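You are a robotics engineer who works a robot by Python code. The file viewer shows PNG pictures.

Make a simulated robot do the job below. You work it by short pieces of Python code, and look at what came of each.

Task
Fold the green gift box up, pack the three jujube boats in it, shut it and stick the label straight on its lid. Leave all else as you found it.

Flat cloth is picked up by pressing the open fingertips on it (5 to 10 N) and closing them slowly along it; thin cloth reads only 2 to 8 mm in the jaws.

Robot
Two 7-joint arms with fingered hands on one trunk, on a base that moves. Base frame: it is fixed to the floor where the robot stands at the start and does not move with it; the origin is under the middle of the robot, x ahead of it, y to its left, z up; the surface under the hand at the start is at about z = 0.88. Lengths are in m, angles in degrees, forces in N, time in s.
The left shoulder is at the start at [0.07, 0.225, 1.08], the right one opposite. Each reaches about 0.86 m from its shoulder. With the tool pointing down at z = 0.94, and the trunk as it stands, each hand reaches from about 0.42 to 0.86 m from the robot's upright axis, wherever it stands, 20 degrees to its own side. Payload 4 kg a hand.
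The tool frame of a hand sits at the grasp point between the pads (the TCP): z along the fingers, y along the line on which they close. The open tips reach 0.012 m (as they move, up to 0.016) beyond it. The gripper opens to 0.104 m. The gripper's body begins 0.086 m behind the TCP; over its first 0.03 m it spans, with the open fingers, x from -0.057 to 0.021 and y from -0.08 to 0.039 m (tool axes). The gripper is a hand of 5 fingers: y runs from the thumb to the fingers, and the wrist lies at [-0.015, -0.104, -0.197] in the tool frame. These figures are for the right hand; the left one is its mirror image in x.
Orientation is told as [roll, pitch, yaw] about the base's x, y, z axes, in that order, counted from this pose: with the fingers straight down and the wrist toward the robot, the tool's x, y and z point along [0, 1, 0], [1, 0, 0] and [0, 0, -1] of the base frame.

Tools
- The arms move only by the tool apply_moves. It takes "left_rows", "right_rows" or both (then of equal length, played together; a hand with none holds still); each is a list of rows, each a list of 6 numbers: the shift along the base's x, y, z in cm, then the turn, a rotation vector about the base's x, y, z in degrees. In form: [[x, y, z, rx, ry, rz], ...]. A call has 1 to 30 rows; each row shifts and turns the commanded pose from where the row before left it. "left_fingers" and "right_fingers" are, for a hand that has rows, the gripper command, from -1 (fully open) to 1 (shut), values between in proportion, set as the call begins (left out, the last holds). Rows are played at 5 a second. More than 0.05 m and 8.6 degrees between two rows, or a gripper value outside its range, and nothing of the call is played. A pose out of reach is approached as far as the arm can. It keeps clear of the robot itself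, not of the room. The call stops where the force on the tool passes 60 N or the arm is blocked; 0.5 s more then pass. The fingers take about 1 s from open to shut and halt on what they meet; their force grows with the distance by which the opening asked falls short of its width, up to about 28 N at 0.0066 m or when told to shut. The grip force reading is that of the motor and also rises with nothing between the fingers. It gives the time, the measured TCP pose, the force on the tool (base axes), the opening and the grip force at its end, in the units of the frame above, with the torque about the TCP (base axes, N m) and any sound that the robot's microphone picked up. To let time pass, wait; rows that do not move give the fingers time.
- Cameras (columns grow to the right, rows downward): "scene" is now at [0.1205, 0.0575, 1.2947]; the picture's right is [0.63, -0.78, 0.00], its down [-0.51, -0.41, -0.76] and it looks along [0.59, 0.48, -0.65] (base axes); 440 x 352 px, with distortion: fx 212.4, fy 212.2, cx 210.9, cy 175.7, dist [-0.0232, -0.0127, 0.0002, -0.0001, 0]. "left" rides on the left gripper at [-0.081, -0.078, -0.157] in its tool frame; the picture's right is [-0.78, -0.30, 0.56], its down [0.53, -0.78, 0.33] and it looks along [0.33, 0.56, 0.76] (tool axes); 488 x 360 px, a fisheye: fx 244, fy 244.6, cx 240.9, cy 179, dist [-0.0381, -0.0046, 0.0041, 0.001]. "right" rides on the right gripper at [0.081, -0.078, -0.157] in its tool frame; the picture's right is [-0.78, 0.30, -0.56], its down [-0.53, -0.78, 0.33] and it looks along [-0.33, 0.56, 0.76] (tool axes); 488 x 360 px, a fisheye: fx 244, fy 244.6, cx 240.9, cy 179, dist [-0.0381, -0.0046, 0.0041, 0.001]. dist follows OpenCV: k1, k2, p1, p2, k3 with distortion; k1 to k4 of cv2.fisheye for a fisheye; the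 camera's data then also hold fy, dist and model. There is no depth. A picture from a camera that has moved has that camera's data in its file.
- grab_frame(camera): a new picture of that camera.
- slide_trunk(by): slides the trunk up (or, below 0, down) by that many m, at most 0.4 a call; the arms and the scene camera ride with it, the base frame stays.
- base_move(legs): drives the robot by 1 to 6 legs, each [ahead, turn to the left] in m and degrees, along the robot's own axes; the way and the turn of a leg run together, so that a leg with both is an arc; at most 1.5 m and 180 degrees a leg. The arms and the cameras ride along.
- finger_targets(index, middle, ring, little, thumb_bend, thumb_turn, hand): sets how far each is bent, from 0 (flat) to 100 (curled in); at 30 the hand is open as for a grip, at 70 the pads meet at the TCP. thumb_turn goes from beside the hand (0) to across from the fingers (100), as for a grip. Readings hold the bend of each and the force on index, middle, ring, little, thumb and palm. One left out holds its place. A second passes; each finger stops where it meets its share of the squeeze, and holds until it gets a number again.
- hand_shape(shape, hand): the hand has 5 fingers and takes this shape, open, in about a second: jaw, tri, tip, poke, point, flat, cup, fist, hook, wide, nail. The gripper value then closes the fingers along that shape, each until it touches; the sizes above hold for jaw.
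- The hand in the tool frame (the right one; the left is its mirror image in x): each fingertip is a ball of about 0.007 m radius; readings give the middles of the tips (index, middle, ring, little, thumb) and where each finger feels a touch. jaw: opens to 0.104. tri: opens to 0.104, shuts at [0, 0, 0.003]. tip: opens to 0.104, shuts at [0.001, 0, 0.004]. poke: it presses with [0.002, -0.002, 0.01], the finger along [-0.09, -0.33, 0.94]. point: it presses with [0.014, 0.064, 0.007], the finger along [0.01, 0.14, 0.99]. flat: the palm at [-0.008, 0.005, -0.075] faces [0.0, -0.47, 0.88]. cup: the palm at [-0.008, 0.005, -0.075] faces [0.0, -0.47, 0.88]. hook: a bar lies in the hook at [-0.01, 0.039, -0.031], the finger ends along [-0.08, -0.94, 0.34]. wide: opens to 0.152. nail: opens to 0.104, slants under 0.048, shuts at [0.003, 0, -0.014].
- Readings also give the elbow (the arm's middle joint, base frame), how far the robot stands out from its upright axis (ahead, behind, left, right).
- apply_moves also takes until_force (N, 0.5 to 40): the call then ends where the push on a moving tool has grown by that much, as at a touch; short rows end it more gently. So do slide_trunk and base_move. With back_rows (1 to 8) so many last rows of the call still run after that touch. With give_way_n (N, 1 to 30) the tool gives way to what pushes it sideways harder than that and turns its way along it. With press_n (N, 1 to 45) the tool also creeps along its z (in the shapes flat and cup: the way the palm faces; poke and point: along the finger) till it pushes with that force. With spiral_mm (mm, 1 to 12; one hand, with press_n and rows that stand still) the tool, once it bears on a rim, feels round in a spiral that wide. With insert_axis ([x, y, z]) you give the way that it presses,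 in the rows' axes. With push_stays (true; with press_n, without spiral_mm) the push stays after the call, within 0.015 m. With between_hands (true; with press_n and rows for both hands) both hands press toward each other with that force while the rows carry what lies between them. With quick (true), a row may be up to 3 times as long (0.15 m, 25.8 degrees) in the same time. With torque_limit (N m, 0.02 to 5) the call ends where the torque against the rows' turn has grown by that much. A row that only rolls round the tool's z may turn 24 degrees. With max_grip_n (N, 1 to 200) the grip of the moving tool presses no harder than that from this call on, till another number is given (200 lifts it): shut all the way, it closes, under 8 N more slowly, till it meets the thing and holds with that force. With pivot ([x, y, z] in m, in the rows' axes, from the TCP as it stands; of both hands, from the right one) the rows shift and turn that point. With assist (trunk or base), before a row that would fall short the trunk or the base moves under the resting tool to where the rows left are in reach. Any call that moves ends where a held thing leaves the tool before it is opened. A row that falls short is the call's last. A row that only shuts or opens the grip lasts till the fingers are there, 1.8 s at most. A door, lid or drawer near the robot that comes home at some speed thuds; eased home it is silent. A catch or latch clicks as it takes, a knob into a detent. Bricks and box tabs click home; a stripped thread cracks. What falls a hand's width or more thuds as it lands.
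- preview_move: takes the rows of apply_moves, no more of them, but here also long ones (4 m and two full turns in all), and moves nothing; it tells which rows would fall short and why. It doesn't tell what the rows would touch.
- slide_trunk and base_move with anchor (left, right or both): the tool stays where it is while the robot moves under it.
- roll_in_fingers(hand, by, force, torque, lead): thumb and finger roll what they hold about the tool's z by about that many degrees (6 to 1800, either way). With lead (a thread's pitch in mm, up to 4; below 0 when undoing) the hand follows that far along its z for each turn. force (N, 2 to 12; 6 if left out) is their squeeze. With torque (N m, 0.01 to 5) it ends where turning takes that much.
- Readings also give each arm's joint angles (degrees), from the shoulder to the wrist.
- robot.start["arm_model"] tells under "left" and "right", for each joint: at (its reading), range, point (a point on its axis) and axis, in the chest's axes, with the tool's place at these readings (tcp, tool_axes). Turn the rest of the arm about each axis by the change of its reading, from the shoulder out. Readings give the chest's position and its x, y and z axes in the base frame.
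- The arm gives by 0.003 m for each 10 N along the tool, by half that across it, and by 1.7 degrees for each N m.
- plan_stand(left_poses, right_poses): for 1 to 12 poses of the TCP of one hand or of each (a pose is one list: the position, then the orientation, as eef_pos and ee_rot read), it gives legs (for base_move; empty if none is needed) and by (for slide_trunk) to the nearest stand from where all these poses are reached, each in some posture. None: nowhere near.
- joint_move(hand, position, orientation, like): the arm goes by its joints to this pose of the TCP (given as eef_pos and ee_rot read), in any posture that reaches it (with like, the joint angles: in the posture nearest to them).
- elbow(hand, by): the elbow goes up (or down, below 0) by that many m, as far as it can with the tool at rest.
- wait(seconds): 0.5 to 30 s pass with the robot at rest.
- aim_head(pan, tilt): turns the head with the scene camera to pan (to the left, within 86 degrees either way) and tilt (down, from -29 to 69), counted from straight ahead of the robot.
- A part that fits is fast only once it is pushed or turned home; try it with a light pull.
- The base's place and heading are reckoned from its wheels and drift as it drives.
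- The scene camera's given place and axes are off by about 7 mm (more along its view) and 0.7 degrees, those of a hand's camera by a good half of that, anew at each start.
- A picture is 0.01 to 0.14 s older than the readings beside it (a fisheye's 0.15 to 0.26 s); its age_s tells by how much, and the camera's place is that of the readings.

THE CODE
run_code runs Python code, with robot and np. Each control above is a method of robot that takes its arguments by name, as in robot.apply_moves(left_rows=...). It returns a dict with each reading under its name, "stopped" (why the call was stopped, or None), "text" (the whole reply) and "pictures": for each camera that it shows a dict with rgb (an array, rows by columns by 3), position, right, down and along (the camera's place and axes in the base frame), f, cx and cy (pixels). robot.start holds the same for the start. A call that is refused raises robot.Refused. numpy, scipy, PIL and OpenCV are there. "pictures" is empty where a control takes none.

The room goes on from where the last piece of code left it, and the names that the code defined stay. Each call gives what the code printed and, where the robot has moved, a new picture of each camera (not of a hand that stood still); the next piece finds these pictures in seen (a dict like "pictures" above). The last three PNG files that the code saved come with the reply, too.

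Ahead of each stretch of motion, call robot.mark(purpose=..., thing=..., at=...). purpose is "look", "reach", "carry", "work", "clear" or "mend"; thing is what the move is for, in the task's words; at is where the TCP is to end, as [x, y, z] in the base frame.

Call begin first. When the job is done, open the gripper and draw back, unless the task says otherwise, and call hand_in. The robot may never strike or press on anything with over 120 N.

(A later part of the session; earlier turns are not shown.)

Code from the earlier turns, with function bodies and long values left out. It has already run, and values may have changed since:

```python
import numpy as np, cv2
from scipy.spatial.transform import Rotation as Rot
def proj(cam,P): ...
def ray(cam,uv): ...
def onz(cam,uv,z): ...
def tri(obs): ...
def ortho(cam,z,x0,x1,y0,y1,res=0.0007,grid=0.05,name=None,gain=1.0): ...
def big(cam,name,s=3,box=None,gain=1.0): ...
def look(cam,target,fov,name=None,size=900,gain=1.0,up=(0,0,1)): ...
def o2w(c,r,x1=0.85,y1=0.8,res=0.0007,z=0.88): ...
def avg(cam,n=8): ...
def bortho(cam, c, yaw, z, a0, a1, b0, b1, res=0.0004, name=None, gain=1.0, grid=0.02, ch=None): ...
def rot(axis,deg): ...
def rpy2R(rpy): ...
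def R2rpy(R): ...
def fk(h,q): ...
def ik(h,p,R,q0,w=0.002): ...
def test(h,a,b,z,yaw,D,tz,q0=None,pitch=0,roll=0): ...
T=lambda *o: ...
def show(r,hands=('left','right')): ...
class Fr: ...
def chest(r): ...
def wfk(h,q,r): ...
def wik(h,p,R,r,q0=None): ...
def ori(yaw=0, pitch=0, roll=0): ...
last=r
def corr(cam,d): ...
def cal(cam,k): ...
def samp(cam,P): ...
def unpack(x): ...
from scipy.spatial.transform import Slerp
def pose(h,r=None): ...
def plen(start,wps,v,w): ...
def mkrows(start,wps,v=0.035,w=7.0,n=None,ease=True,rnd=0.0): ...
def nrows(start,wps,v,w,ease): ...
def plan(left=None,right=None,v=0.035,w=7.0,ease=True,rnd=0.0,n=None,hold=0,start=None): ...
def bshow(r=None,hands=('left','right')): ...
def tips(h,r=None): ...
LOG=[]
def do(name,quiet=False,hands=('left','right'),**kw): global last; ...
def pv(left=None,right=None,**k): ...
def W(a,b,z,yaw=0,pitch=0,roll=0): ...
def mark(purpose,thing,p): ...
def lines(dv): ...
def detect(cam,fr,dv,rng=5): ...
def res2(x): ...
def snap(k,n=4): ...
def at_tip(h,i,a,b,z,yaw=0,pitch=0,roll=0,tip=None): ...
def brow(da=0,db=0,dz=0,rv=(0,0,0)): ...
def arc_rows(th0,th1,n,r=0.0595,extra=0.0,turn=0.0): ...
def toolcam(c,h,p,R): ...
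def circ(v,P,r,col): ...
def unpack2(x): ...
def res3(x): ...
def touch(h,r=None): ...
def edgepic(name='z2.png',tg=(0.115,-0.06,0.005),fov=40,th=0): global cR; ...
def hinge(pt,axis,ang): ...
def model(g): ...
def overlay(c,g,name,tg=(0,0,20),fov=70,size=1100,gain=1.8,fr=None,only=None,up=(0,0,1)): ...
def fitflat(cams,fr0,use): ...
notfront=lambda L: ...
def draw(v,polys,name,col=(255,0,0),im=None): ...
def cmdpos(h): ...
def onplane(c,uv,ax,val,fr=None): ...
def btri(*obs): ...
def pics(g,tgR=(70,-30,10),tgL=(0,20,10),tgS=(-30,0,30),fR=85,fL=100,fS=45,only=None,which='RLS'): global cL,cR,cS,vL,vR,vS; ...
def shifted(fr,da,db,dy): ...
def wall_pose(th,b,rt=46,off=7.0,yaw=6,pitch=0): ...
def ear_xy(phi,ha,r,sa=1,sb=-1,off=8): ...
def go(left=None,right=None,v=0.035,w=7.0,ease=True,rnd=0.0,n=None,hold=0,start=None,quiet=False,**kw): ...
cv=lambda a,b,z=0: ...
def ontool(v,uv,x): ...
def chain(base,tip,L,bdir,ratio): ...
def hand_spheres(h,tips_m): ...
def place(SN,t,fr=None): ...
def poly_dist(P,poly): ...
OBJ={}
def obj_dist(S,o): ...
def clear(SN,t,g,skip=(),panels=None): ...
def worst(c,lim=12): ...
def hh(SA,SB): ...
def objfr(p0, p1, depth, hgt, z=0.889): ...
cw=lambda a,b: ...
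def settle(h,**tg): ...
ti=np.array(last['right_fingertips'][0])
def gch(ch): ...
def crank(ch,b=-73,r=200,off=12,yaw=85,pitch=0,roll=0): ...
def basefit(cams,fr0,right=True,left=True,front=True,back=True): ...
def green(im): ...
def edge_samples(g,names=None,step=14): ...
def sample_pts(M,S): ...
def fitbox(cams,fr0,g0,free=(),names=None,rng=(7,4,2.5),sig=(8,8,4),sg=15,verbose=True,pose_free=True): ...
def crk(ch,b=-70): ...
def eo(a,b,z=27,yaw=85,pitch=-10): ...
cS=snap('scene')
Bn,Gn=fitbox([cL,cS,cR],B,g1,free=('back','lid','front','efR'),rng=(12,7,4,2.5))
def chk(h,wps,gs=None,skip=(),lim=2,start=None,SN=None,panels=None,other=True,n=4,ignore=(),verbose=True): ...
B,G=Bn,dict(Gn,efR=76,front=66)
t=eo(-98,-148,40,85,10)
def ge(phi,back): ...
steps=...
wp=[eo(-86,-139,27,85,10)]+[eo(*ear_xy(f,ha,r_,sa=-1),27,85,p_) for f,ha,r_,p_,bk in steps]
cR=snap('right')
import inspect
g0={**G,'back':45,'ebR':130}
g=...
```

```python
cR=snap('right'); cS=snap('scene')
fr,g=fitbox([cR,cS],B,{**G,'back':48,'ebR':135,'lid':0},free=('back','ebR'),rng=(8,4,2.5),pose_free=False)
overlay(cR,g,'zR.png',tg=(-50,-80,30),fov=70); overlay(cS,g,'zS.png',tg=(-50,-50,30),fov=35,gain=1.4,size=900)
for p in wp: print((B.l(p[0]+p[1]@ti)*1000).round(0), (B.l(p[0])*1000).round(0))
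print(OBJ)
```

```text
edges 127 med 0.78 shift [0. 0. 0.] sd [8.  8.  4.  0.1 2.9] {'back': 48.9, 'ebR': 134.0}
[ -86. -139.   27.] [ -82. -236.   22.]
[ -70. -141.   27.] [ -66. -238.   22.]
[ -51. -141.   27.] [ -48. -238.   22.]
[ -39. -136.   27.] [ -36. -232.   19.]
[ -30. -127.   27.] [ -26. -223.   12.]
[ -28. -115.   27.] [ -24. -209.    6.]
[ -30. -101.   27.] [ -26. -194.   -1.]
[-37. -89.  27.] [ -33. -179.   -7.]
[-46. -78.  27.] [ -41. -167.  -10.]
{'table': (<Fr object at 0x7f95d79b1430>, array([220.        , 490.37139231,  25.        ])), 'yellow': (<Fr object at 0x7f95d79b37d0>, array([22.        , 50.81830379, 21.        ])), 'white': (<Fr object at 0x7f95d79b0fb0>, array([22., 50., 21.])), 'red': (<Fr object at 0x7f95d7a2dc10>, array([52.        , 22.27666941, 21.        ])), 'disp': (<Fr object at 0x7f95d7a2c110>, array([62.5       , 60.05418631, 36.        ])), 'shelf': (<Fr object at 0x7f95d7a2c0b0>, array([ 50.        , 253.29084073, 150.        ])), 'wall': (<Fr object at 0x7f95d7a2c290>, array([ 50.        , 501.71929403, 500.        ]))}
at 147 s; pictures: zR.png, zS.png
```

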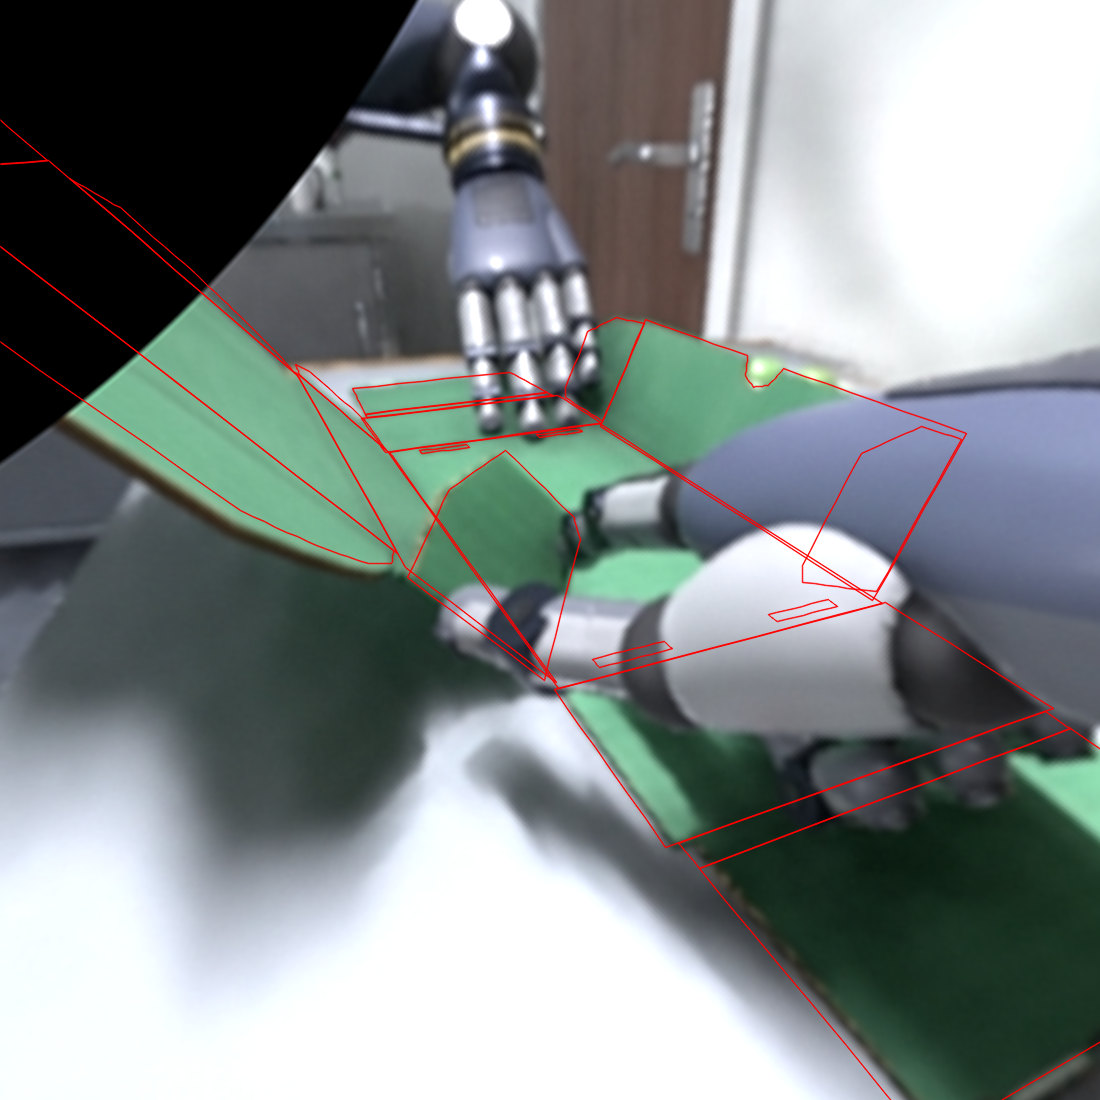

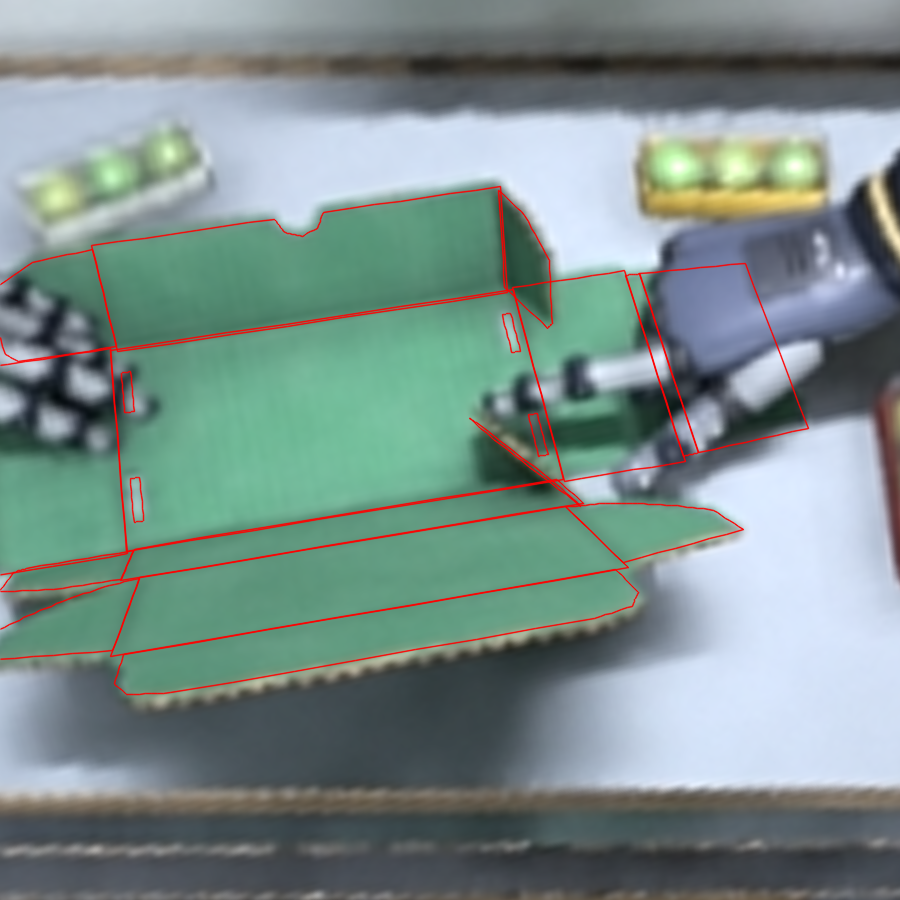

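```python
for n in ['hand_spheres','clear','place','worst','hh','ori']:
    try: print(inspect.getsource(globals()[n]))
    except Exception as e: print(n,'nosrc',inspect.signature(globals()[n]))
print(last['right_fingertips']); print(last['left_fingertips']); print(ti)
for k,(f,h) in OBJ.items():
    cs=[B.l(f.w(np.array([sx*h[0],sy*h[1],h[2]])/1000))*1000 for sx,sy in((-1,-1),(1,-1),(1,1),(-1,1))]
    print(k,np.round(cs).tolist())
m=model({}); 
for k in ('sR','tR','iR','efR','wR','flap'): print(k,np.round(m[k],1).tolist() if not isinstance(m[k],dict) else m[k])
print(m.keys())
# all fingertip readings seen so far, by bend
import collections
seenb=collections.OrderedDict()
for e in LOG:
    r=e if isinstance(e,dict) else [x for x in e if isinstance(x,dict) and 'text' in x][0] if any(isinstance(x,dict) and 'text' in x for x in e) else None
    if r is None: continue
    for h in('right','left'):
        if h+'_bend' in r: seenb[(h,tuple(np.round(r[h+'_bend'])))]=np.round(np.array(r[h+'_fingertips'])*1000).astype(int).tolist()
for k,v in seenb.items(): print(k[0],[int(x) for x in k[1]],v)
```

```text
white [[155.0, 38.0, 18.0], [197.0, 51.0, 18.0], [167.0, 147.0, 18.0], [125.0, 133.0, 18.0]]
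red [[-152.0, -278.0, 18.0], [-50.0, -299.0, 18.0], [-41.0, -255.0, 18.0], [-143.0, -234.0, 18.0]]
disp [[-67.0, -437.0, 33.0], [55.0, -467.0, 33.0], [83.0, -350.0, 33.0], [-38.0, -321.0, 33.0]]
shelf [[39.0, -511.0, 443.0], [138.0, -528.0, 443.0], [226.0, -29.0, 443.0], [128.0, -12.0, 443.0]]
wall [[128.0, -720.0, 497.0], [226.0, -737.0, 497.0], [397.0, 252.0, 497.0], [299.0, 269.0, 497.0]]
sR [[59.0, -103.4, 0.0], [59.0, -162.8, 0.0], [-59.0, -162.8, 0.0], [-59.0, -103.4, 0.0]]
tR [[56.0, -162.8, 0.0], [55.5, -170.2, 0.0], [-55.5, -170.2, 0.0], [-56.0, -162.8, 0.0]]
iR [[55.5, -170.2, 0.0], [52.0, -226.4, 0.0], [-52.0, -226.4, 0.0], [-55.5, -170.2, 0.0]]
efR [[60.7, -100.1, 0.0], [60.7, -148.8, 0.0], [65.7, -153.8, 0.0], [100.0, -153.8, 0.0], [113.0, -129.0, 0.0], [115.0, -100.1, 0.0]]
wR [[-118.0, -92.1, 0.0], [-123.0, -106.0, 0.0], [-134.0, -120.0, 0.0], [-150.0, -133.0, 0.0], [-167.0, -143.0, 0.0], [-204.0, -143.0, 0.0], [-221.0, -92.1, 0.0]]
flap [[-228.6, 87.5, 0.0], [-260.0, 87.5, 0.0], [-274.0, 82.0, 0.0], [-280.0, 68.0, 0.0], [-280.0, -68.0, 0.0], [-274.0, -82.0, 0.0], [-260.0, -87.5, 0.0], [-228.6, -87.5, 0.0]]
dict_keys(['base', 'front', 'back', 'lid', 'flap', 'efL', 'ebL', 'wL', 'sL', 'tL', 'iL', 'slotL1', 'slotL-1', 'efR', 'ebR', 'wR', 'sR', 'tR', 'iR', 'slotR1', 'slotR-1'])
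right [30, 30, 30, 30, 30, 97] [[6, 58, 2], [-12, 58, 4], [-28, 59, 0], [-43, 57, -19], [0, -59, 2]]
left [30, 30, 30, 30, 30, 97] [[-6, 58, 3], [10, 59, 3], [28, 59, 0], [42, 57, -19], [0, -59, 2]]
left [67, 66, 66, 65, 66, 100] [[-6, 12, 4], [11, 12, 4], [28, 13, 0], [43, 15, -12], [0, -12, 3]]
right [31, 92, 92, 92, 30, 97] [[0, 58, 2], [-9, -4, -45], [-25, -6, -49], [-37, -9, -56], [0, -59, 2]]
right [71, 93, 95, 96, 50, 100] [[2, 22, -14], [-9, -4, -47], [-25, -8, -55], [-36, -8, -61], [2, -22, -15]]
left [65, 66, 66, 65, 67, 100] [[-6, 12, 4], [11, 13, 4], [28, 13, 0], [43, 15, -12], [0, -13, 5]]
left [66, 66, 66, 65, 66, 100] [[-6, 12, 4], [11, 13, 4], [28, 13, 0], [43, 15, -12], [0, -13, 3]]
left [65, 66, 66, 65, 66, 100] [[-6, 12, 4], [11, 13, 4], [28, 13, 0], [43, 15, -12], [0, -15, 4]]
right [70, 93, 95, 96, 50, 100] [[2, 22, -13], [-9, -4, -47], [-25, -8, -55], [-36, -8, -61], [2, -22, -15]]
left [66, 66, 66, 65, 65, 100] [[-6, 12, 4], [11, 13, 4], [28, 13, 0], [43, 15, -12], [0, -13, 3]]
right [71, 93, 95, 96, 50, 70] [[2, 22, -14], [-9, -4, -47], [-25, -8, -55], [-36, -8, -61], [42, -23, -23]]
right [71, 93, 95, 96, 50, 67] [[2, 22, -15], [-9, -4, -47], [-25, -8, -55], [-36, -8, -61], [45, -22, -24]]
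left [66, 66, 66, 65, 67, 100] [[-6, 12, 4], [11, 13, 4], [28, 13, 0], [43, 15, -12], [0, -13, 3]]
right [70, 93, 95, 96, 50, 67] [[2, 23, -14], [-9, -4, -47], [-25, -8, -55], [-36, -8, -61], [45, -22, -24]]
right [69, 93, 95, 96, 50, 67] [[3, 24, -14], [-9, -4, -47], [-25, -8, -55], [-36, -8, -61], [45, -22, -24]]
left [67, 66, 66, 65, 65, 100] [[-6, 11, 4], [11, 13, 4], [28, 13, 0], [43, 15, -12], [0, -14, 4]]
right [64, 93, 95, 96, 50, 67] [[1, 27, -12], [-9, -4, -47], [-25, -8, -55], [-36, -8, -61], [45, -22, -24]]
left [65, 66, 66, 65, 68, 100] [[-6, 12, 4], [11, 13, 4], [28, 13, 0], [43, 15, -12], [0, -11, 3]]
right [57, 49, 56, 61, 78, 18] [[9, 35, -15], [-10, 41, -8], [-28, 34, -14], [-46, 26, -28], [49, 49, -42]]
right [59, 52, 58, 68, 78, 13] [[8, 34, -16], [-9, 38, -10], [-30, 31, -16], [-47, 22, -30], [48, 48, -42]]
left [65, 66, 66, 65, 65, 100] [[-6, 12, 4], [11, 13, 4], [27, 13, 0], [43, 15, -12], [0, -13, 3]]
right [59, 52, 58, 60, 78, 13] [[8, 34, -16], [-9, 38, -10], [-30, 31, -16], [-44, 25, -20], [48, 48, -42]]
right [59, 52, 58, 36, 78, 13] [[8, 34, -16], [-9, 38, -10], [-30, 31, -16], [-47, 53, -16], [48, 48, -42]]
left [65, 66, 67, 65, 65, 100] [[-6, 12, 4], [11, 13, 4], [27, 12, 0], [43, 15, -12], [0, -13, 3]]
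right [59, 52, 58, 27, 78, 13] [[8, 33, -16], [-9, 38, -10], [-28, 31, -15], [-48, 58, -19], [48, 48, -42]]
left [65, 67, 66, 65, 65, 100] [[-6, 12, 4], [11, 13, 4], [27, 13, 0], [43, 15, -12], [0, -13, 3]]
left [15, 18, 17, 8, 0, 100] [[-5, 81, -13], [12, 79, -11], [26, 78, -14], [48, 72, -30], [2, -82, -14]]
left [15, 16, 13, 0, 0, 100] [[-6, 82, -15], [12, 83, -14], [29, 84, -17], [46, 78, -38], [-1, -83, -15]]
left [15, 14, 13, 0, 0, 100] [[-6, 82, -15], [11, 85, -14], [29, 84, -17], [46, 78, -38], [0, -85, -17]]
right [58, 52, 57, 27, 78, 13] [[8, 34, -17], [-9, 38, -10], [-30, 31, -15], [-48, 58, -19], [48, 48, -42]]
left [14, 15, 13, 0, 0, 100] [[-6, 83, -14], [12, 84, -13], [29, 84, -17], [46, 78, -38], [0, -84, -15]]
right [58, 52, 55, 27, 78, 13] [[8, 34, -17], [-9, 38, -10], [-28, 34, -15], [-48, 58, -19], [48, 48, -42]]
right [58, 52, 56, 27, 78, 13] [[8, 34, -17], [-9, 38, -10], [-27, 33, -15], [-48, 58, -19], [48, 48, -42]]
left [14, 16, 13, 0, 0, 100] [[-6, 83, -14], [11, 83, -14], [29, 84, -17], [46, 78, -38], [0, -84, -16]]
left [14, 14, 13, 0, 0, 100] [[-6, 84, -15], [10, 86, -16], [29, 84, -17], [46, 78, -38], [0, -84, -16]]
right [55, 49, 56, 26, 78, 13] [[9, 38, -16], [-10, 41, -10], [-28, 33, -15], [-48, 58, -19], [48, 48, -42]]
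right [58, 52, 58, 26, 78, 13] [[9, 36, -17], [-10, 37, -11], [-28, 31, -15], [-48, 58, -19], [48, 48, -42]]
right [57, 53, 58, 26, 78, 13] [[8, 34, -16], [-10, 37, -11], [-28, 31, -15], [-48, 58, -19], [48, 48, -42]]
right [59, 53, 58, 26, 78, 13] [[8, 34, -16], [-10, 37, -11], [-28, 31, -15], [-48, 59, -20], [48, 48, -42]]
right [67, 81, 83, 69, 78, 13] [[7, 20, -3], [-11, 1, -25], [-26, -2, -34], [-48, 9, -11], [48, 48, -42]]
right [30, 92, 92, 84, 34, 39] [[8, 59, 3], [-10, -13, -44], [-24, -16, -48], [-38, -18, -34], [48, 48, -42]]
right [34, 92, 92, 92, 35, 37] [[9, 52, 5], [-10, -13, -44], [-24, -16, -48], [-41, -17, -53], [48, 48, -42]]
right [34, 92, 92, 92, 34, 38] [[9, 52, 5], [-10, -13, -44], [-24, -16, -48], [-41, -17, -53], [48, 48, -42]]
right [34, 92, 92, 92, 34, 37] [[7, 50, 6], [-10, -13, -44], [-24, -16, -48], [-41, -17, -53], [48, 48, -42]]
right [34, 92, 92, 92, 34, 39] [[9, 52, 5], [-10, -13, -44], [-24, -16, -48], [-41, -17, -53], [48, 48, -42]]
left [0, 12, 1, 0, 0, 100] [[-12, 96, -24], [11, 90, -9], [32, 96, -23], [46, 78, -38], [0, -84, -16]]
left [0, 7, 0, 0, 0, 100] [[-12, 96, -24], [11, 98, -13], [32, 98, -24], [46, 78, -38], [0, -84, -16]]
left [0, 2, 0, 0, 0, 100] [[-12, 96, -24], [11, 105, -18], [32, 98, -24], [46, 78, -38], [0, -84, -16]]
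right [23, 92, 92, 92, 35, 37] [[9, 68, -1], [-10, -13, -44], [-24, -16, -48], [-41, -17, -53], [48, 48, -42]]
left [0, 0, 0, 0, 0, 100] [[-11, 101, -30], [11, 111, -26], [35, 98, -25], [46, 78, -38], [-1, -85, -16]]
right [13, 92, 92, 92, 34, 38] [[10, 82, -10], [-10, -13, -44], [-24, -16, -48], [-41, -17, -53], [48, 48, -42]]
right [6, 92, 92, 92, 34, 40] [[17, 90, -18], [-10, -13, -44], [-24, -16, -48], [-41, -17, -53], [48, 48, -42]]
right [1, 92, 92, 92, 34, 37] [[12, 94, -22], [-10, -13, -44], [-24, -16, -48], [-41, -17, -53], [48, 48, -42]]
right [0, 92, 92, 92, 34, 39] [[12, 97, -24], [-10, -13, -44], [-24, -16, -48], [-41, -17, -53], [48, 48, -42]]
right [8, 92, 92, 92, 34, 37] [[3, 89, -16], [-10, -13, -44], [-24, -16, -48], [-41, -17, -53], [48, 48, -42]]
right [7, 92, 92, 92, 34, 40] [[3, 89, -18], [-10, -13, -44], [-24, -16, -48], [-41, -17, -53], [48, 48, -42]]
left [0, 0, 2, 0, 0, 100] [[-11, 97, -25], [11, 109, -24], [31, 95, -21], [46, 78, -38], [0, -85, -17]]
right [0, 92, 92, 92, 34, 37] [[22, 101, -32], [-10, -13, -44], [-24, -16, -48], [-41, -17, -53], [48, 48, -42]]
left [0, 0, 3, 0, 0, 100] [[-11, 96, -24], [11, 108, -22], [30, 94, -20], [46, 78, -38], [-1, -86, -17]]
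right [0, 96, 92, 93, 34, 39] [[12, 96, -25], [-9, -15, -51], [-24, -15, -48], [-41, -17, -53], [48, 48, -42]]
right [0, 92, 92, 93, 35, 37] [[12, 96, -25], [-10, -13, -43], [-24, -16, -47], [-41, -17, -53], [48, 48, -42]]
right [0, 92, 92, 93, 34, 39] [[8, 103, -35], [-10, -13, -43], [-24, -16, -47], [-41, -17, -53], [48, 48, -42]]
at 147 s; pictures: none, as the robot has not moved
```

```python
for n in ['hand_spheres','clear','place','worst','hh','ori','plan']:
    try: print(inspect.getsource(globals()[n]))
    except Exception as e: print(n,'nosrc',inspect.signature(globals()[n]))
print(last['right_fingertips']); print(last['left_fingertips']); print(ti)
for k in ('table','yellow'):
    f,h=OBJ[k]
    cs=[B.l(f.w(np.array([sx*h[0],sy*h[1],h[2]])/1000))*1000 for sx,sy in((-1,-1),(1,-1),(1,1),(-1,1))]
    print(k,np.round(cs).tolist(), f.o)
print({k:OBJ[k][0].o for k in OBJ})
S=hand_spheres('right',last['right_fingertips']); print(type(S),len(S))
print(S if len(str(S))<3000 else str(S)[:3000])
```

```text
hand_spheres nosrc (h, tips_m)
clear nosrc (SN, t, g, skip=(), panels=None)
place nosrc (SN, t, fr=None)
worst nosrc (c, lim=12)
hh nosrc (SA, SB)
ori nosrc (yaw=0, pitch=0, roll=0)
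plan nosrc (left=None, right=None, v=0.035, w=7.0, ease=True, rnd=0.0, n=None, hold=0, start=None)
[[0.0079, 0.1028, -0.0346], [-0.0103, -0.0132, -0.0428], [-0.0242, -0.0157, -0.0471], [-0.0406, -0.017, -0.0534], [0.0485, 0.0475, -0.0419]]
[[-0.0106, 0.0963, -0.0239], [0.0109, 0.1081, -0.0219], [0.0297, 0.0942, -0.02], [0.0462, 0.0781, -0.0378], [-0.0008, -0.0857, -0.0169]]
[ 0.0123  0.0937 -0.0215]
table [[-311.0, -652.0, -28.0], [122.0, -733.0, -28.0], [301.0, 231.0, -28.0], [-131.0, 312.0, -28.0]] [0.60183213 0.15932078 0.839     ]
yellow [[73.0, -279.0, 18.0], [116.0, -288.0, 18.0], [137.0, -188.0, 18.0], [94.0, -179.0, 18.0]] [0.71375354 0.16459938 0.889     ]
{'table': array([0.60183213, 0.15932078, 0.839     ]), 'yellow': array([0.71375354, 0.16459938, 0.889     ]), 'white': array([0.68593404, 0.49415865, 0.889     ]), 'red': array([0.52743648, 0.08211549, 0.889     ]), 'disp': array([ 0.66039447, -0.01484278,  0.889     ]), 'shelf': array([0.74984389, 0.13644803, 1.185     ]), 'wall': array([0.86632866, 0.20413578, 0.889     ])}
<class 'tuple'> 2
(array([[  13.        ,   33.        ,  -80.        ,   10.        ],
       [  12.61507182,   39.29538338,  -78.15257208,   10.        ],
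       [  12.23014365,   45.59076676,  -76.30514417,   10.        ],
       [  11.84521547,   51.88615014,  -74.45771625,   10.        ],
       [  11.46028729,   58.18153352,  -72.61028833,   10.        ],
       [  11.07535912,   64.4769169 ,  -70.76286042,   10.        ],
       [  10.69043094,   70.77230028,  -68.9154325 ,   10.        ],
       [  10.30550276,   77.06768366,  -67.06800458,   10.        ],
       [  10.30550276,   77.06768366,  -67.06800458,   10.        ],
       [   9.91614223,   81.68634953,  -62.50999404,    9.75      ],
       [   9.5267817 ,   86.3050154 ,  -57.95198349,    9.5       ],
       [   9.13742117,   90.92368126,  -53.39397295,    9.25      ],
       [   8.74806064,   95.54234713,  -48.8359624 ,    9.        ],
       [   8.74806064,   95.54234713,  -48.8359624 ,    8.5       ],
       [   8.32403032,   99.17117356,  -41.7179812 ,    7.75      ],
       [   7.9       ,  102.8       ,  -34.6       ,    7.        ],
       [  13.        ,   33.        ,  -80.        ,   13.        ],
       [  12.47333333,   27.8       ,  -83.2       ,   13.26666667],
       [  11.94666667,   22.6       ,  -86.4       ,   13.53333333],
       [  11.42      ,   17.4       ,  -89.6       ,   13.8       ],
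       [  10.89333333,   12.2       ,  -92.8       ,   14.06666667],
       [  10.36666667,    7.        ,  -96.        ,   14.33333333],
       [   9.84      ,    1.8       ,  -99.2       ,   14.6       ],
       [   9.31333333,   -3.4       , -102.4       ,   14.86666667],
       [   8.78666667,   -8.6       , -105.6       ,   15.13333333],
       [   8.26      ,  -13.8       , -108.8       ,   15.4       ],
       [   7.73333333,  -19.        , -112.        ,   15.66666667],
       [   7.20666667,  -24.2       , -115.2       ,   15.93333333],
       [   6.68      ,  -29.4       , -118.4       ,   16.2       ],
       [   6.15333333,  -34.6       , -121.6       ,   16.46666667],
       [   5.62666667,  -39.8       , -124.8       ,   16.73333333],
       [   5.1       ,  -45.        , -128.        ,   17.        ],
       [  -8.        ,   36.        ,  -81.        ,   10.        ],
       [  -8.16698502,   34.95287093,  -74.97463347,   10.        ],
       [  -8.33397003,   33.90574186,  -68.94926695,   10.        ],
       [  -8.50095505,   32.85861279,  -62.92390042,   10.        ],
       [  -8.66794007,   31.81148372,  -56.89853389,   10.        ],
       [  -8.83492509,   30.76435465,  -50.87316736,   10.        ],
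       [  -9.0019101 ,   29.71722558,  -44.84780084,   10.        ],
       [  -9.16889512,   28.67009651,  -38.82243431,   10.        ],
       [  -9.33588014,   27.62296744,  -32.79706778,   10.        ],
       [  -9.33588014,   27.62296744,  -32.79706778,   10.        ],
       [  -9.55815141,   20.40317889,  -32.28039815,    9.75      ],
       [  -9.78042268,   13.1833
at 147 s; pictures: none, as the robot has not moved
```

```python
flat4=[[0.012,0.096,-0.025],[-0.011,0.105,-0.022],[-0.032,0.098,-0.024],[-0.046,0.078,-0.038],[0.0485,0.0475,-0.0419]]
one=[[0.012,0.096,-0.025],[-0.0103,-0.0132,-0.0428],[-0.0242,-0.0157,-0.0471],[-0.0406,-0.017,-0.0534],[0.0485,0.0475,-0.0419]]
g={**G,'back':66,'lid':0,'ebR':66}
for nm,tp,ix in (('flat4',flat4,1),('one',one,0)):
    SN=hand_spheres('right',tp)
    for a in (10,25,40):
        for yaw in (75,90,105):
            for pitch in (10,20,30):
                t=at_tip('right',0,a,-242,6.5,yaw,pitch,0,tip=tp[ix])
                c=clear(SN,t,g)
                print(nm,a,yaw,pitch,worst(c,10))
```

```text
flat4 10 75 10 {'red': (-10.7, 'thumb3'), 'table': (2.2, 'middle3'), 'disp': (5.2, 'thumb1'), 'iR': (9.4, 'middle3')}
flat4 10 75 20 {'red': (-1.9, 'thumb3'), 'table': (2.2, 'middle3'), 'iR': (9.4, 'middle3')}
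flat4 10 75 30 {'table': (2.2, 'middle3'), 'red': (5.7, 'thumb3'), 'iR': (9.4, 'middle3')}
flat4 10 90 10 {'disp': (-11.4, 'thumb2'), 'red': (-8.1, 'thumb3'), 'table': (2.2, 'middle3'), 'iR': (9.4, 'middle3')}
flat4 10 90 20 {'red': (-1.9, 'thumb3'), 'disp': (-1.3, 'thumb2'), 'table': (2.2, 'middle3'), 'iR': (9.4, 'middle3')}
flat4 10 90 30 {'table': (2.2, 'middle3'), 'red': (5.7, 'thumb3'), 'iR': (9.4, 'middle3')}
flat4 10 105 10 {'disp': (-18.2, 'thumb2'), 'table': (2.2, 'middle3'), 'iR': (9.4, 'middle3')}
flat4 10 105 20 {'disp': (-8.2, 'thumb2'), 'table': (2.2, 'middle3'), 'shelf': (7.9, 'wrist'), 'red': (8.5, 'thumb3'), 'iR': (9.4, 'middle3')}
flat4 10 105 30 {'shelf': (-0.2, 'wrist'), 'table': (2.2, 'middle3'), 'disp': (5.3, 'thumb2'), 'iR': (9.4, 'middle3')}
flat4 25 75 10 {'red': (-8.3, 'thumb3'), 'disp': (-6.0, 'thumb1'), 'table': (2.2, 'middle3'), 'iR': (9.4, 'middle3')}
flat4 25 75 20 {'red': (-1.9, 'thumb3'), 'table': (2.2, 'middle3'), 'iR': (9.4, 'middle3')}
flat4 25 75 30 {'table': (2.2, 'middle3'), 'red': (5.7, 'thumb3'), 'iR': (9.4, 'middle3')}
flat4 25 90 10 {'disp': (-14.3, 'thumb2'), 'table': (2.2, 'middle3'), 'yellow': (5.3, 'little2'), 'red': (6.6, 'thumb3'), 'iR': (9.4, 'middle3')}
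flat4 25 90 20 {'disp': (0.2, 'thumb2'), 'table': (2.2, 'middle3'), 'red': (6.6, 'thumb3'), 'yellow': (7.7, 'little2'), 'iR': (9.4, 'middle3')}
flat4 25 90 30 {'table': (2.2, 'middle3'), 'shelf': (6.0, 'wrist'), 'iR': (9.4, 'middle3'), 'yellow': (9.4, 'little3')}
flat4 25 105 10 {'disp': (-16.8, 'thumb2'), 'yellow': (1.0, 'little2'), 'table': (2.2, 'middle3'), 'iR': (9.4, 'middle3')}
flat4 25 105 20 {'disp': (-4.8, 'thumb2'), 'table': (2.2, 'middle3'), 'yellow': (5.2, 'little2'), 'shelf': (5.9, 'wrist'), 'iR': (9.4, 'middle3')}
flat4 25 105 30 {'shelf': (-9.5, 'wrist'), 'table': (2.2, 'middle3'), 'yellow': (8.6, 'little3'), 'disp': (8.6, 'thumb2'), 'iR': (9.4, 'middle3')}
flat4 40 75 10 {'disp': (-8.5, 'thumb1'), 'yellow': (-2.0, 'little2'), 'table': (2.2, 'middle3'), 'red': (6.4, 'thumb3'), 'iR': (9.4, 'middle3')}
flat4 40 75 20 {'yellow': (-1.7, 'little3'), 'table': (2.2, 'middle3'), 'red': (7.8, 'thumb3'), 'iR': (9.4, 'middle3')}
flat4 40 75 30 {'yellow': (-1.6, 'little3'), 'table': (2.2, 'middle3'), 'iR': (9.4, 'middle3')}
flat4 40 90 10 {'disp': (-12.4, 'thumb2'), 'yellow': (-7.6, 'little3'), 'table': (2.2, 'middle3'), 'iR': (9.4, 'middle3')}
flat4 40 90 20 {'yellow': (-6.6, 'little3'), 'table': (2.2, 'middle3'), 'disp': (3.3, 'thumb2'), 'shelf': (9.1, 'wrist'), 'iR': (9.4, 'middle3')}
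flat4 40 90 30 {'shelf': (-4.8, 'wrist'), 'yellow': (-4.6, 'little3'), 'table': (2.2, 'middle3'), 'iR': (9.4, 'middle3')}
flat4 40 105 10 {'disp': (-14.3, 'thumb2'), 'yellow': (-11.2, 'little3'), 'table': (2.2, 'middle3'), 'iR': (9.4, 'middle3')}
flat4 40 105 20 {'yellow': (-8.9, 'little3'), 'disp': (-1.5, 'thumb2'), 'table': (2.2, 'middle3'), 'shelf': (5.9, 'wrist'), 'iR': (9.4, 'middle3')}
flat4 40 105 30 {'shelf': (-14.1, 'wrist'), 'yellow': (-5.4, 'little3'), 'table': (2.2, 'middle3'), 'iR': (9.4, 'middle3')}
one 10 75 10 {'disp': (-26.0, 'ring3'), 'red': (0.4, 'thumb3'), 'table': (2.2, 'index3'), 'iR': (9.4, 'index3')}
one 10 75 20 {'disp': (-15.7, 'middle3'), 'red': (0.8, 'thumb3'), 'table': (2.2, 'index3'), 'iR': (9.4, 'index3')}
one 10 75 30 {'disp': (-3.8, 'middle3'), 'table': (2.2, 'index3'), 'red': (3.1, 'thumb3'), 'iR': (9.4, 'index3')}
one 10 90 10 {'disp': (-15.2, 'middle3'), 'table': (2.2, 'index3'), 'iR': (9.4, 'index3')}
one 10 90 20 {'disp': (-7.5, 'middle3'), 'table': (2.2, 'index3'), 'iR': (9.4, 'index3')}
one 10 90 30 {'table': (2.2, 'index3'), 'disp': (4.4, 'middle3'), 'shelf': (5.8, 'wrist'), 'iR': (9.4, 'index3')}
one 10 105 10 {'disp': (-13.0, 'thumb1'), 'table': (2.2, 'index3'), 'yellow': (8.7, 'ring1'), 'iR': (9.4, 'index3')}
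one 10 105 20 {'table': (2.2, 'index3'), 'disp': (4.9, 'thumb1'), 'yellow': (8.7, 'ring1'), 'iR': (9.4, 'index3')}
one 10 105 30 {'shelf': (-4.5, 'wrist'), 'table': (2.2, 'index3'), 'iR': (9.4, 'index3')}
one 25 75 10 {'disp': (-22.4, 'ring3'), 'table': (2.2, 'index3'), 'iR': (9.4, 'index3')}
one 25 75 20 {'disp': (-12.5, 'middle3'), 'table': (2.2, 'index3'), 'iR': (9.4, 'index3')}
one 25 75 30 {'disp': (-0.2, 'middle3'), 'table': (2.2, 'index3'), 'iR': (9.4, 'index3')}
one 25 90 10 {'disp': (-12.1, 'thumb1'), 'table': (2.2, 'index3'), 'iR': (9.4, 'index3')}
one 25 90 20 {'disp': (-3.9, 'middle3'), 'table': (2.2, 'index3'), 'iR': (9.4, 'index3')}
one 25 90 30 {'shelf': (-2.6, 'wrist'), 'table': (2.2, 'index3'), 'disp': (7.9, 'middle3'), 'iR': (9.4, 'index3')}
one 25 105 10 {'disp': (-9.5, 'thumb1'), 'table': (2.2, 'index3'), 'yellow': (4.8, 'ring1'), 'iR': (9.4, 'index3')}
one 25 105 20 {'table': (2.2, 'index3'), 'yellow': (4.6, 'ring1'), 'disp': (7.2, 'thumb1'), 'iR': (9.4, 'index3')}
one 25 105 30 {'shelf': (-7.2, 'wrist'), 'table': (2.2, 'index3'), 'yellow': (6.7, 'ring1'), 'iR': (9.4, 'index3')}
one 40 75 10 {'disp': (-19.4, 'little3'), 'table': (2.2, 'index3'), 'iR': (9.4, 'index3')}
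one 40 75 20 {'disp': (-10.1, 'ring3'), 'table': (2.2, 'index3'), 'iR': (9.4, 'index3')}
one 40 75 30 {'shelf': (1.4, 'wrist'), 'table': (2.2, 'index3'), 'disp': (3.4, 'middle3'), 'iR': (9.4, 'index3')}
one 40 90 10 {'disp': (-8.9, 'thumb1'), 'table': (2.2, 'index3'), 'iR': (9.4, 'index3')}
one 40 90 20 {'disp': (-0.4, 'middle3'), 'table': (2.2, 'index3'), 'iR': (9.4, 'index3')}
one 40 90 30 {'shelf': (-6.9, 'wrist'), 'table': (2.2, 'index3'), 'iR': (9.4, 'index3')}
one 40 105 10 {'disp': (-6.6, 'thumb1'), 'yellow': (2.0, 'ring1'), 'table': (2.2, 'index3'), 'iR': (9.4, 'index3')}
one 40 105 20 {'yellow': (1.7, 'ring1'), 'table': (2.2, 'index3'), 'iR': (9.4, 'index3'), 'disp': (9.8, 'thumb1')}
one 40 105 30 {'shelf': (-7.2, 'wrist'), 'table': (2.2, 'index3'), 'yellow': (3.2, 'middle1'), 'iR': (9.4, 'index3')}
at 147 s; pictures: none, as the robot has not moved
```

```python
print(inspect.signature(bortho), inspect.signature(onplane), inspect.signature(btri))
cL=snap('left')
G.update(back=49,lid=0,ebR=134)
overlay(cL,G,'zL.png',tg=(0,150,0),fov=125)
overlay(cS,G,'zS.png',tg=(30,230,0),fov=45,gain=1.4,size=900)
print(tips('left'))
```

```text
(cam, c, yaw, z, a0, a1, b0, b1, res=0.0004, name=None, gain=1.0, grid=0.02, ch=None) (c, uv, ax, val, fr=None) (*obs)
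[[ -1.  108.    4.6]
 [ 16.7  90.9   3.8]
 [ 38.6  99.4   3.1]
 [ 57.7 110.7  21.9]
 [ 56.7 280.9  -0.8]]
at 147 s; pictures: zL.png, zS.png
```

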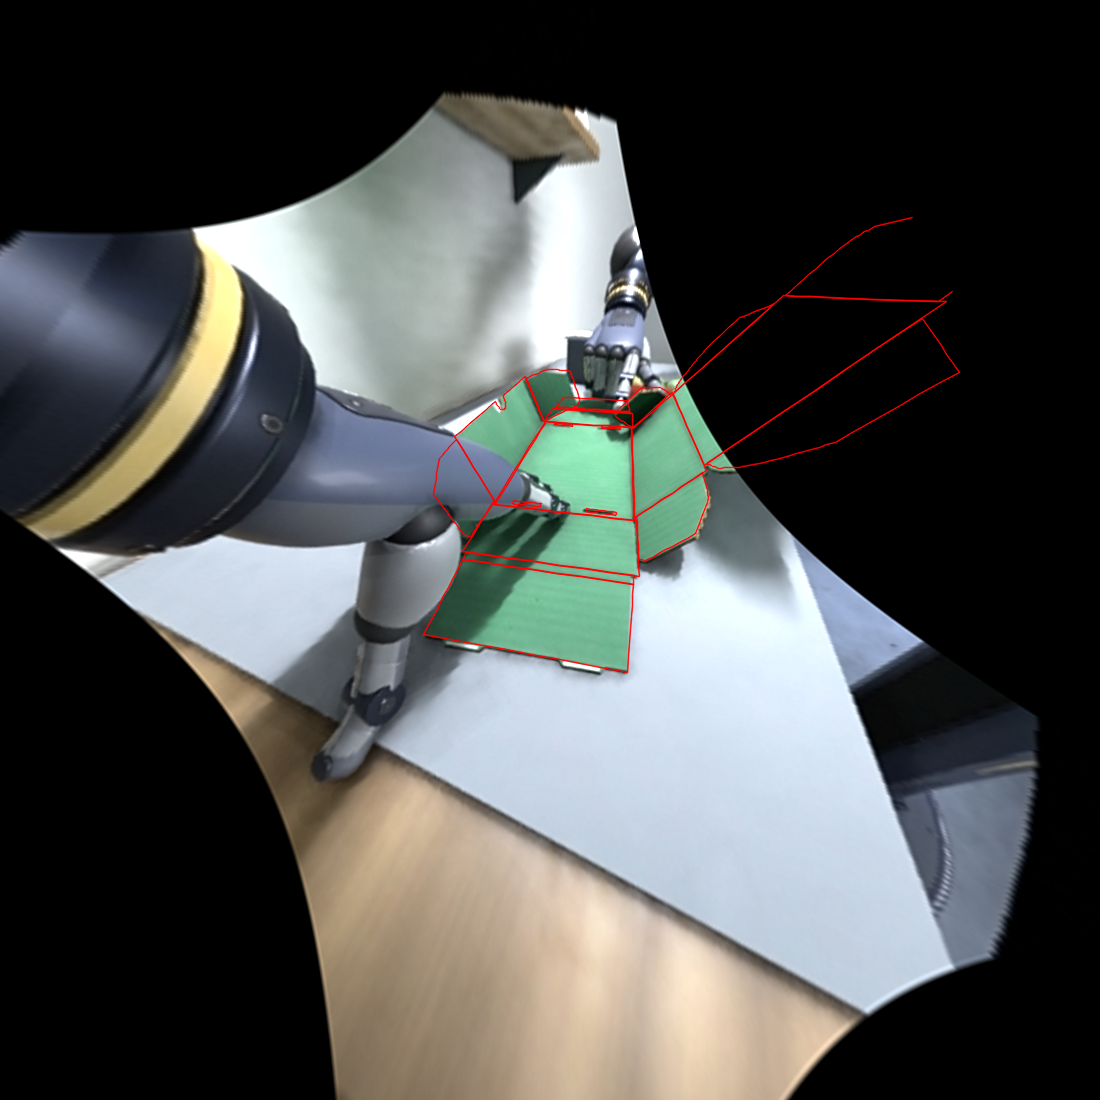

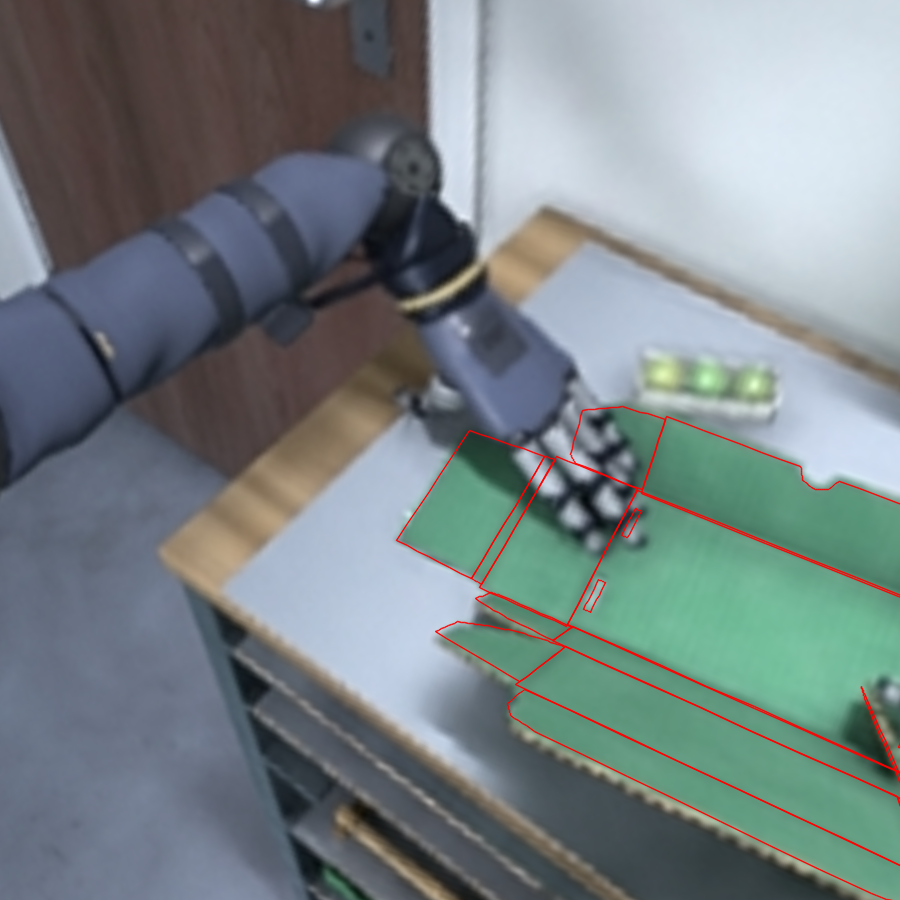

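```python
vS=overlay(cS,G,'zS.png',tg=(30,230,0),fov=45,gain=1.4,size=900)
for uv in ((160,553),(545,208),(300,428),(222,583),(585,243)): print(uv,np.round(onplane(vS,uv,2,-5)))
one=[[0.012,0.097,-0.025],[-0.0103,-0.0132,-0.0428],[-0.0242,-0.0157,-0.0471],[-0.0406,-0.017,-0.0534],[0.0485,0.0475,-0.0419]]
onew=[r for r in one]; onew[4]=[0.0,-0.084,-0.016]
B0=B
gA={**G,'back':62,'ebR':66,'lid':0}; gU={**G,'back':90,'front':90,'ebR':80,'efR':80,'lid':0}
res=[]
for nm,tp in (('aside',one),('wide',onew)):
  SN=hand_spheres('right',tp)
  for a in (-5,5,15):
   for b in (0,15):
    for yaw in (80,90,100):
     for pitch in (20,28,35):
      for roll in (-15,0,15):
        t=at_tip('right',0,a,b,6,yaw,pitch,roll,tip=tp[0])
        w={}
        for g in (gA,gU):
            c=clear(SN,t,g,[('base',['index3'])])
            for k,v in c.items():
                if k in('table','white','shelf') : continue
                if k not in w or v[0]<w[k][0]: w[k]=v
        res.append((min(v[0] for v in w.values()),nm,a,b,yaw,pitch,roll,worst(w,14)))
res.sort(key=lambda x:-x[0])
for r in res[:25]: print(r)
```

```text
(160, 553) [-129.  359.   -5.]
(545, 208) [303. 282.  -5.]
(300, 428) [  2. 335.  -5.]
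(222, 583) [-129.  310.   -5.]
(585, 243) [277. 234.  -5.]
(9.0, 'aside', -5, 0, 100, 28, -15, {'front': (9.0, 'ring2'), 'back': (11.1, 'thumb2'), 'lid': (11.5, 'thumb2'), 'base': (11.9, 'index2')})
(9.0, 'wide', -5, 0, 100, 28, -15, {'front': (9.0, 'ring2'), 'base': (11.9, 'index2')})
(7.4, 'wide', -5, 0, 90, 20, -15, {'efR': (7.4, 'ring2'), 'front': (9.8, 'little1'), 'flap': (9.9, 'wrist'), 'base': (12.0, 'index2'), 'lid': (12.1, 'wrist'), 'wR': (12.2, 'wrist')})
(5.0, 'aside', 5, 0, 90, 28, -15, {'flap': (5.0, 'cam'), 'front': (8.2, 'ring1'), 'back': (11.3, 'thumb2'), 'lid': (11.7, 'thumb2'), 'base': (11.9, 'index2')})
(5.0, 'wide', 5, 0, 90, 28, -15, {'flap': (5.0, 'cam'), 'front': (8.2, 'ring1'), 'base': (11.9, 'index2')})
(4.7, 'wide', -5, 15, 80, 20, 0, {'flap': (4.7, 'cam'), 'front': (8.2, 'little1'), 'wR': (9.0, 'thumb1'), 'base': (12.5, 'index2'), 'lid': (12.7, 'thumb1'), 'efR': (13.7, 'little3')})
(3.7, 'aside', -5, 0, 100, 20, -15, {'front': (3.7, 'little1'), 'efR': (8.4, 'middle3'), 'base': (12.0, 'index2'), 'back': (12.2, 'thumb2')})
(3.7, 'aside', -5, 15, 100, 20, -15, {'front': (3.7, 'little1'), 'base': (12.0, 'index2'), 'back': (12.2, 'thumb2')})
(3.7, 'aside', 5, 0, 90, 20, -15, {'front': (3.7, 'little1'), 'efR': (5.4, 'middle3'), 'back': (11.3, 'thumb2'), 'base': (12.0, 'index2'), 'lid': (12.9, 'thumb2')})
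(3.7, 'aside', 5, 15, 90, 20, -15, {'front': (3.7, 'little1'), 'flap': (10.7, 'wrist'), 'back': (11.3, 'thumb2'), 'base': (12.0, 'index2'), 'lid': (12.9, 'thumb2')})
(3.7, 'wide', -5, 0, 100, 20, -15, {'front': (3.7, 'little1'), 'efR': (8.4, 'middle3'), 'base': (12.0, 'index2')})
(3.7, 'wide', -5, 15, 100, 20, -15, {'front': (3.7, 'little1'), 'base': (12.0, 'index2')})
(3.7, 'wide', 5, 0, 90, 20, -15, {'front': (3.7, 'little1'), 'efR': (5.4, 'middle3'), 'base': (12.0, 'index2')})
(3.7, 'wide', 5, 15, 90, 20, -15, {'front': (3.7, 'little1'), 'flap': (10.7, 'wrist'), 'base': (12.0, 'index2')})
(2.7, 'aside', 15, 0, 80, 20, -15, {'efR': (2.7, 'ring2'), 'front': (4.3, 'little1'), 'flap': (7.4, 'wrist'), 'lid': (10.6, 'thumb1'), 'back': (11.7, 'thumb2'), 'base': (12.0, 'index2'), 'wR': (13.4, 'wrist')})
(2.7, 'wide', 15, 0, 80, 20, -15, {'efR': (2.7, 'ring2'), 'front': (4.3, 'little1'), 'flap': (7.4, 'wrist'), 'lid': (11.4, 'wrist'), 'base': (12.0, 'index2'), 'wR': (13.4, 'wrist')})
(2.3, 'wide', -5, 15, 90, 20, -15, {'flap': (2.3, 'wrist'), 'lid': (8.1, 'wrist'), 'front': (9.8, 'little1'), 'wR': (11.0, 'wrist'), 'base': (12.0, 'index2')})
(1.3, 'aside', -5, 0, 90, 20, -15, {'back': (1.3, 'thumb2'), 'lid': (2.9, 'thumb2'), 'efR': (7.4, 'ring2'), 'wR': (7.9, 'thumb1'), 'front': (9.8, 'little1'), 'flap': (9.9, 'wrist'), 'base': (12.0, 'index2')})
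(1.3, 'aside', -5, 15, 90, 20, -15, {'back': (1.3, 'thumb2'), 'flap': (2.3, 'wrist'), 'lid': (2.9, 'thumb2'), 'front': (9.8, 'little1'), 'wR': (11.0, 'wrist'), 'base': (12.0, 'index2')})
(1.2, 'wide', -5, 0, 80, 20, 0, {'efR': (1.2, 'little2'), 'ebR': (7.8, 'middle2'), 'front': (8.2, 'little1'), 'wR': (9.0, 'thumb1'), 'base': (12.5, 'index2')})
(1.0, 'aside', -5, 15, 100, 28, -15, {'flap': (1.0, 'cam'), 'front': (9.0, 'ring2'), 'back': (11.1, 'thumb2'), 'lid': (11.5, 'thumb2'), 'base': (11.9, 'index2')})
(1.0, 'wide', -5, 15, 100, 28, -15, {'flap': (1.0, 'cam'), 'front': (9.0, 'ring2'), 'base': (11.9, 'index2')})
(0.8, 'wide', -5, 0, 80, 35, 0, {'flap': (0.8, 'cam'), 'base': (12.1, 'index2'), 'front': (12.1, 'little1')})
(0.8, 'wide', -5, 15, 80, 35, 0, {'flap': (0.8, 'cam'), 'base': (12.1, 'index2'), 'front': (12.1, 'little1')})
(0.5, 'aside', -5, 0, 80, 35, 0, {'lid': (0.5, 'thumb2'), 'flap': (0.8, 'cam'), 'back': (2.1, 'thumb3'), 'base': (12.1, 'index2'), 'front': (12.1, 'little1')})
at 147 s; pictures: zS.png
```

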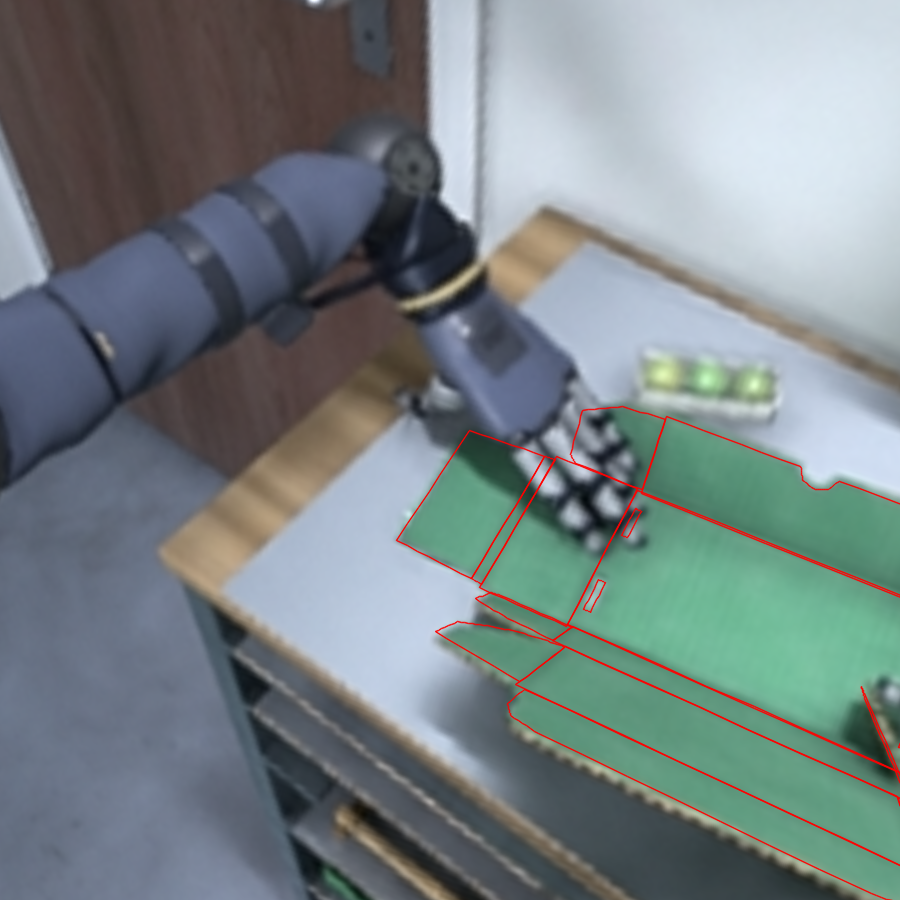

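```python
ti=np.array([0.012,0.097,-0.025])
def RT(a,b,z,yaw=90,pitch=0,roll=0): return at_tip('right',0,a,b,z,yaw,pitch,roll,tip=ti)
SNr=hand_spheres('right',one)
w1=[RT(-30,-84,32,85,-9),RT(-8,-92,38,86,-4),RT(-2,-88,62,88,8,-4),RT(-2,-50,72,90,20,-10),RT(-2,-8,40,93,25,-15),RT(-2,0,12,93,25,-15)]
chk('right',w1[2:],gA,start=w1[1],SN=SNr,skip=[('base',['index3'])])
chk('right',w1[:2],gA,SN=SNr,skip=[('ebR',['index3','index2','index1'])])
print(worst(clear(SNr,w1[-1],gU),14))
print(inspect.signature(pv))
pv(right=w1+[RT(-2,0,6,93,25,-15),RT(-2,118,6,93,25,-15)])
print(last['right_joints'] if 'right_joints' in last else [k for k in last.keys()])
```

```text
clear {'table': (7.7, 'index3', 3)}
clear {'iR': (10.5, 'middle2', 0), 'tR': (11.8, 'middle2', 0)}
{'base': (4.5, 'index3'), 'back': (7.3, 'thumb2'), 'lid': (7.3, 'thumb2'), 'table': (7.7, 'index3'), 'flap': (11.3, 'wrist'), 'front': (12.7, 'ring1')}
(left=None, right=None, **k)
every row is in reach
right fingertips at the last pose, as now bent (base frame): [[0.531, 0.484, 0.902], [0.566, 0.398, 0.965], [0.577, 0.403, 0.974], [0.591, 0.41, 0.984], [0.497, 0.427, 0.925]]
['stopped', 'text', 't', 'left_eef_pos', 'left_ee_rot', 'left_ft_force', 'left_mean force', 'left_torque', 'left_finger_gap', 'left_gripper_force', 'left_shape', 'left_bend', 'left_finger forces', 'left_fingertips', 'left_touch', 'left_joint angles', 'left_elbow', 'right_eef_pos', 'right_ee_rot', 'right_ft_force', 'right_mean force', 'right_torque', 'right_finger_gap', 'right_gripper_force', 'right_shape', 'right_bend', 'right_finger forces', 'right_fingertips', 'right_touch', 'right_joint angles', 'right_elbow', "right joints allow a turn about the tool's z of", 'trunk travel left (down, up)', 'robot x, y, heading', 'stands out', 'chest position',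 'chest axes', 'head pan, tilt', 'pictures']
at 147 s; pictures: scene
```

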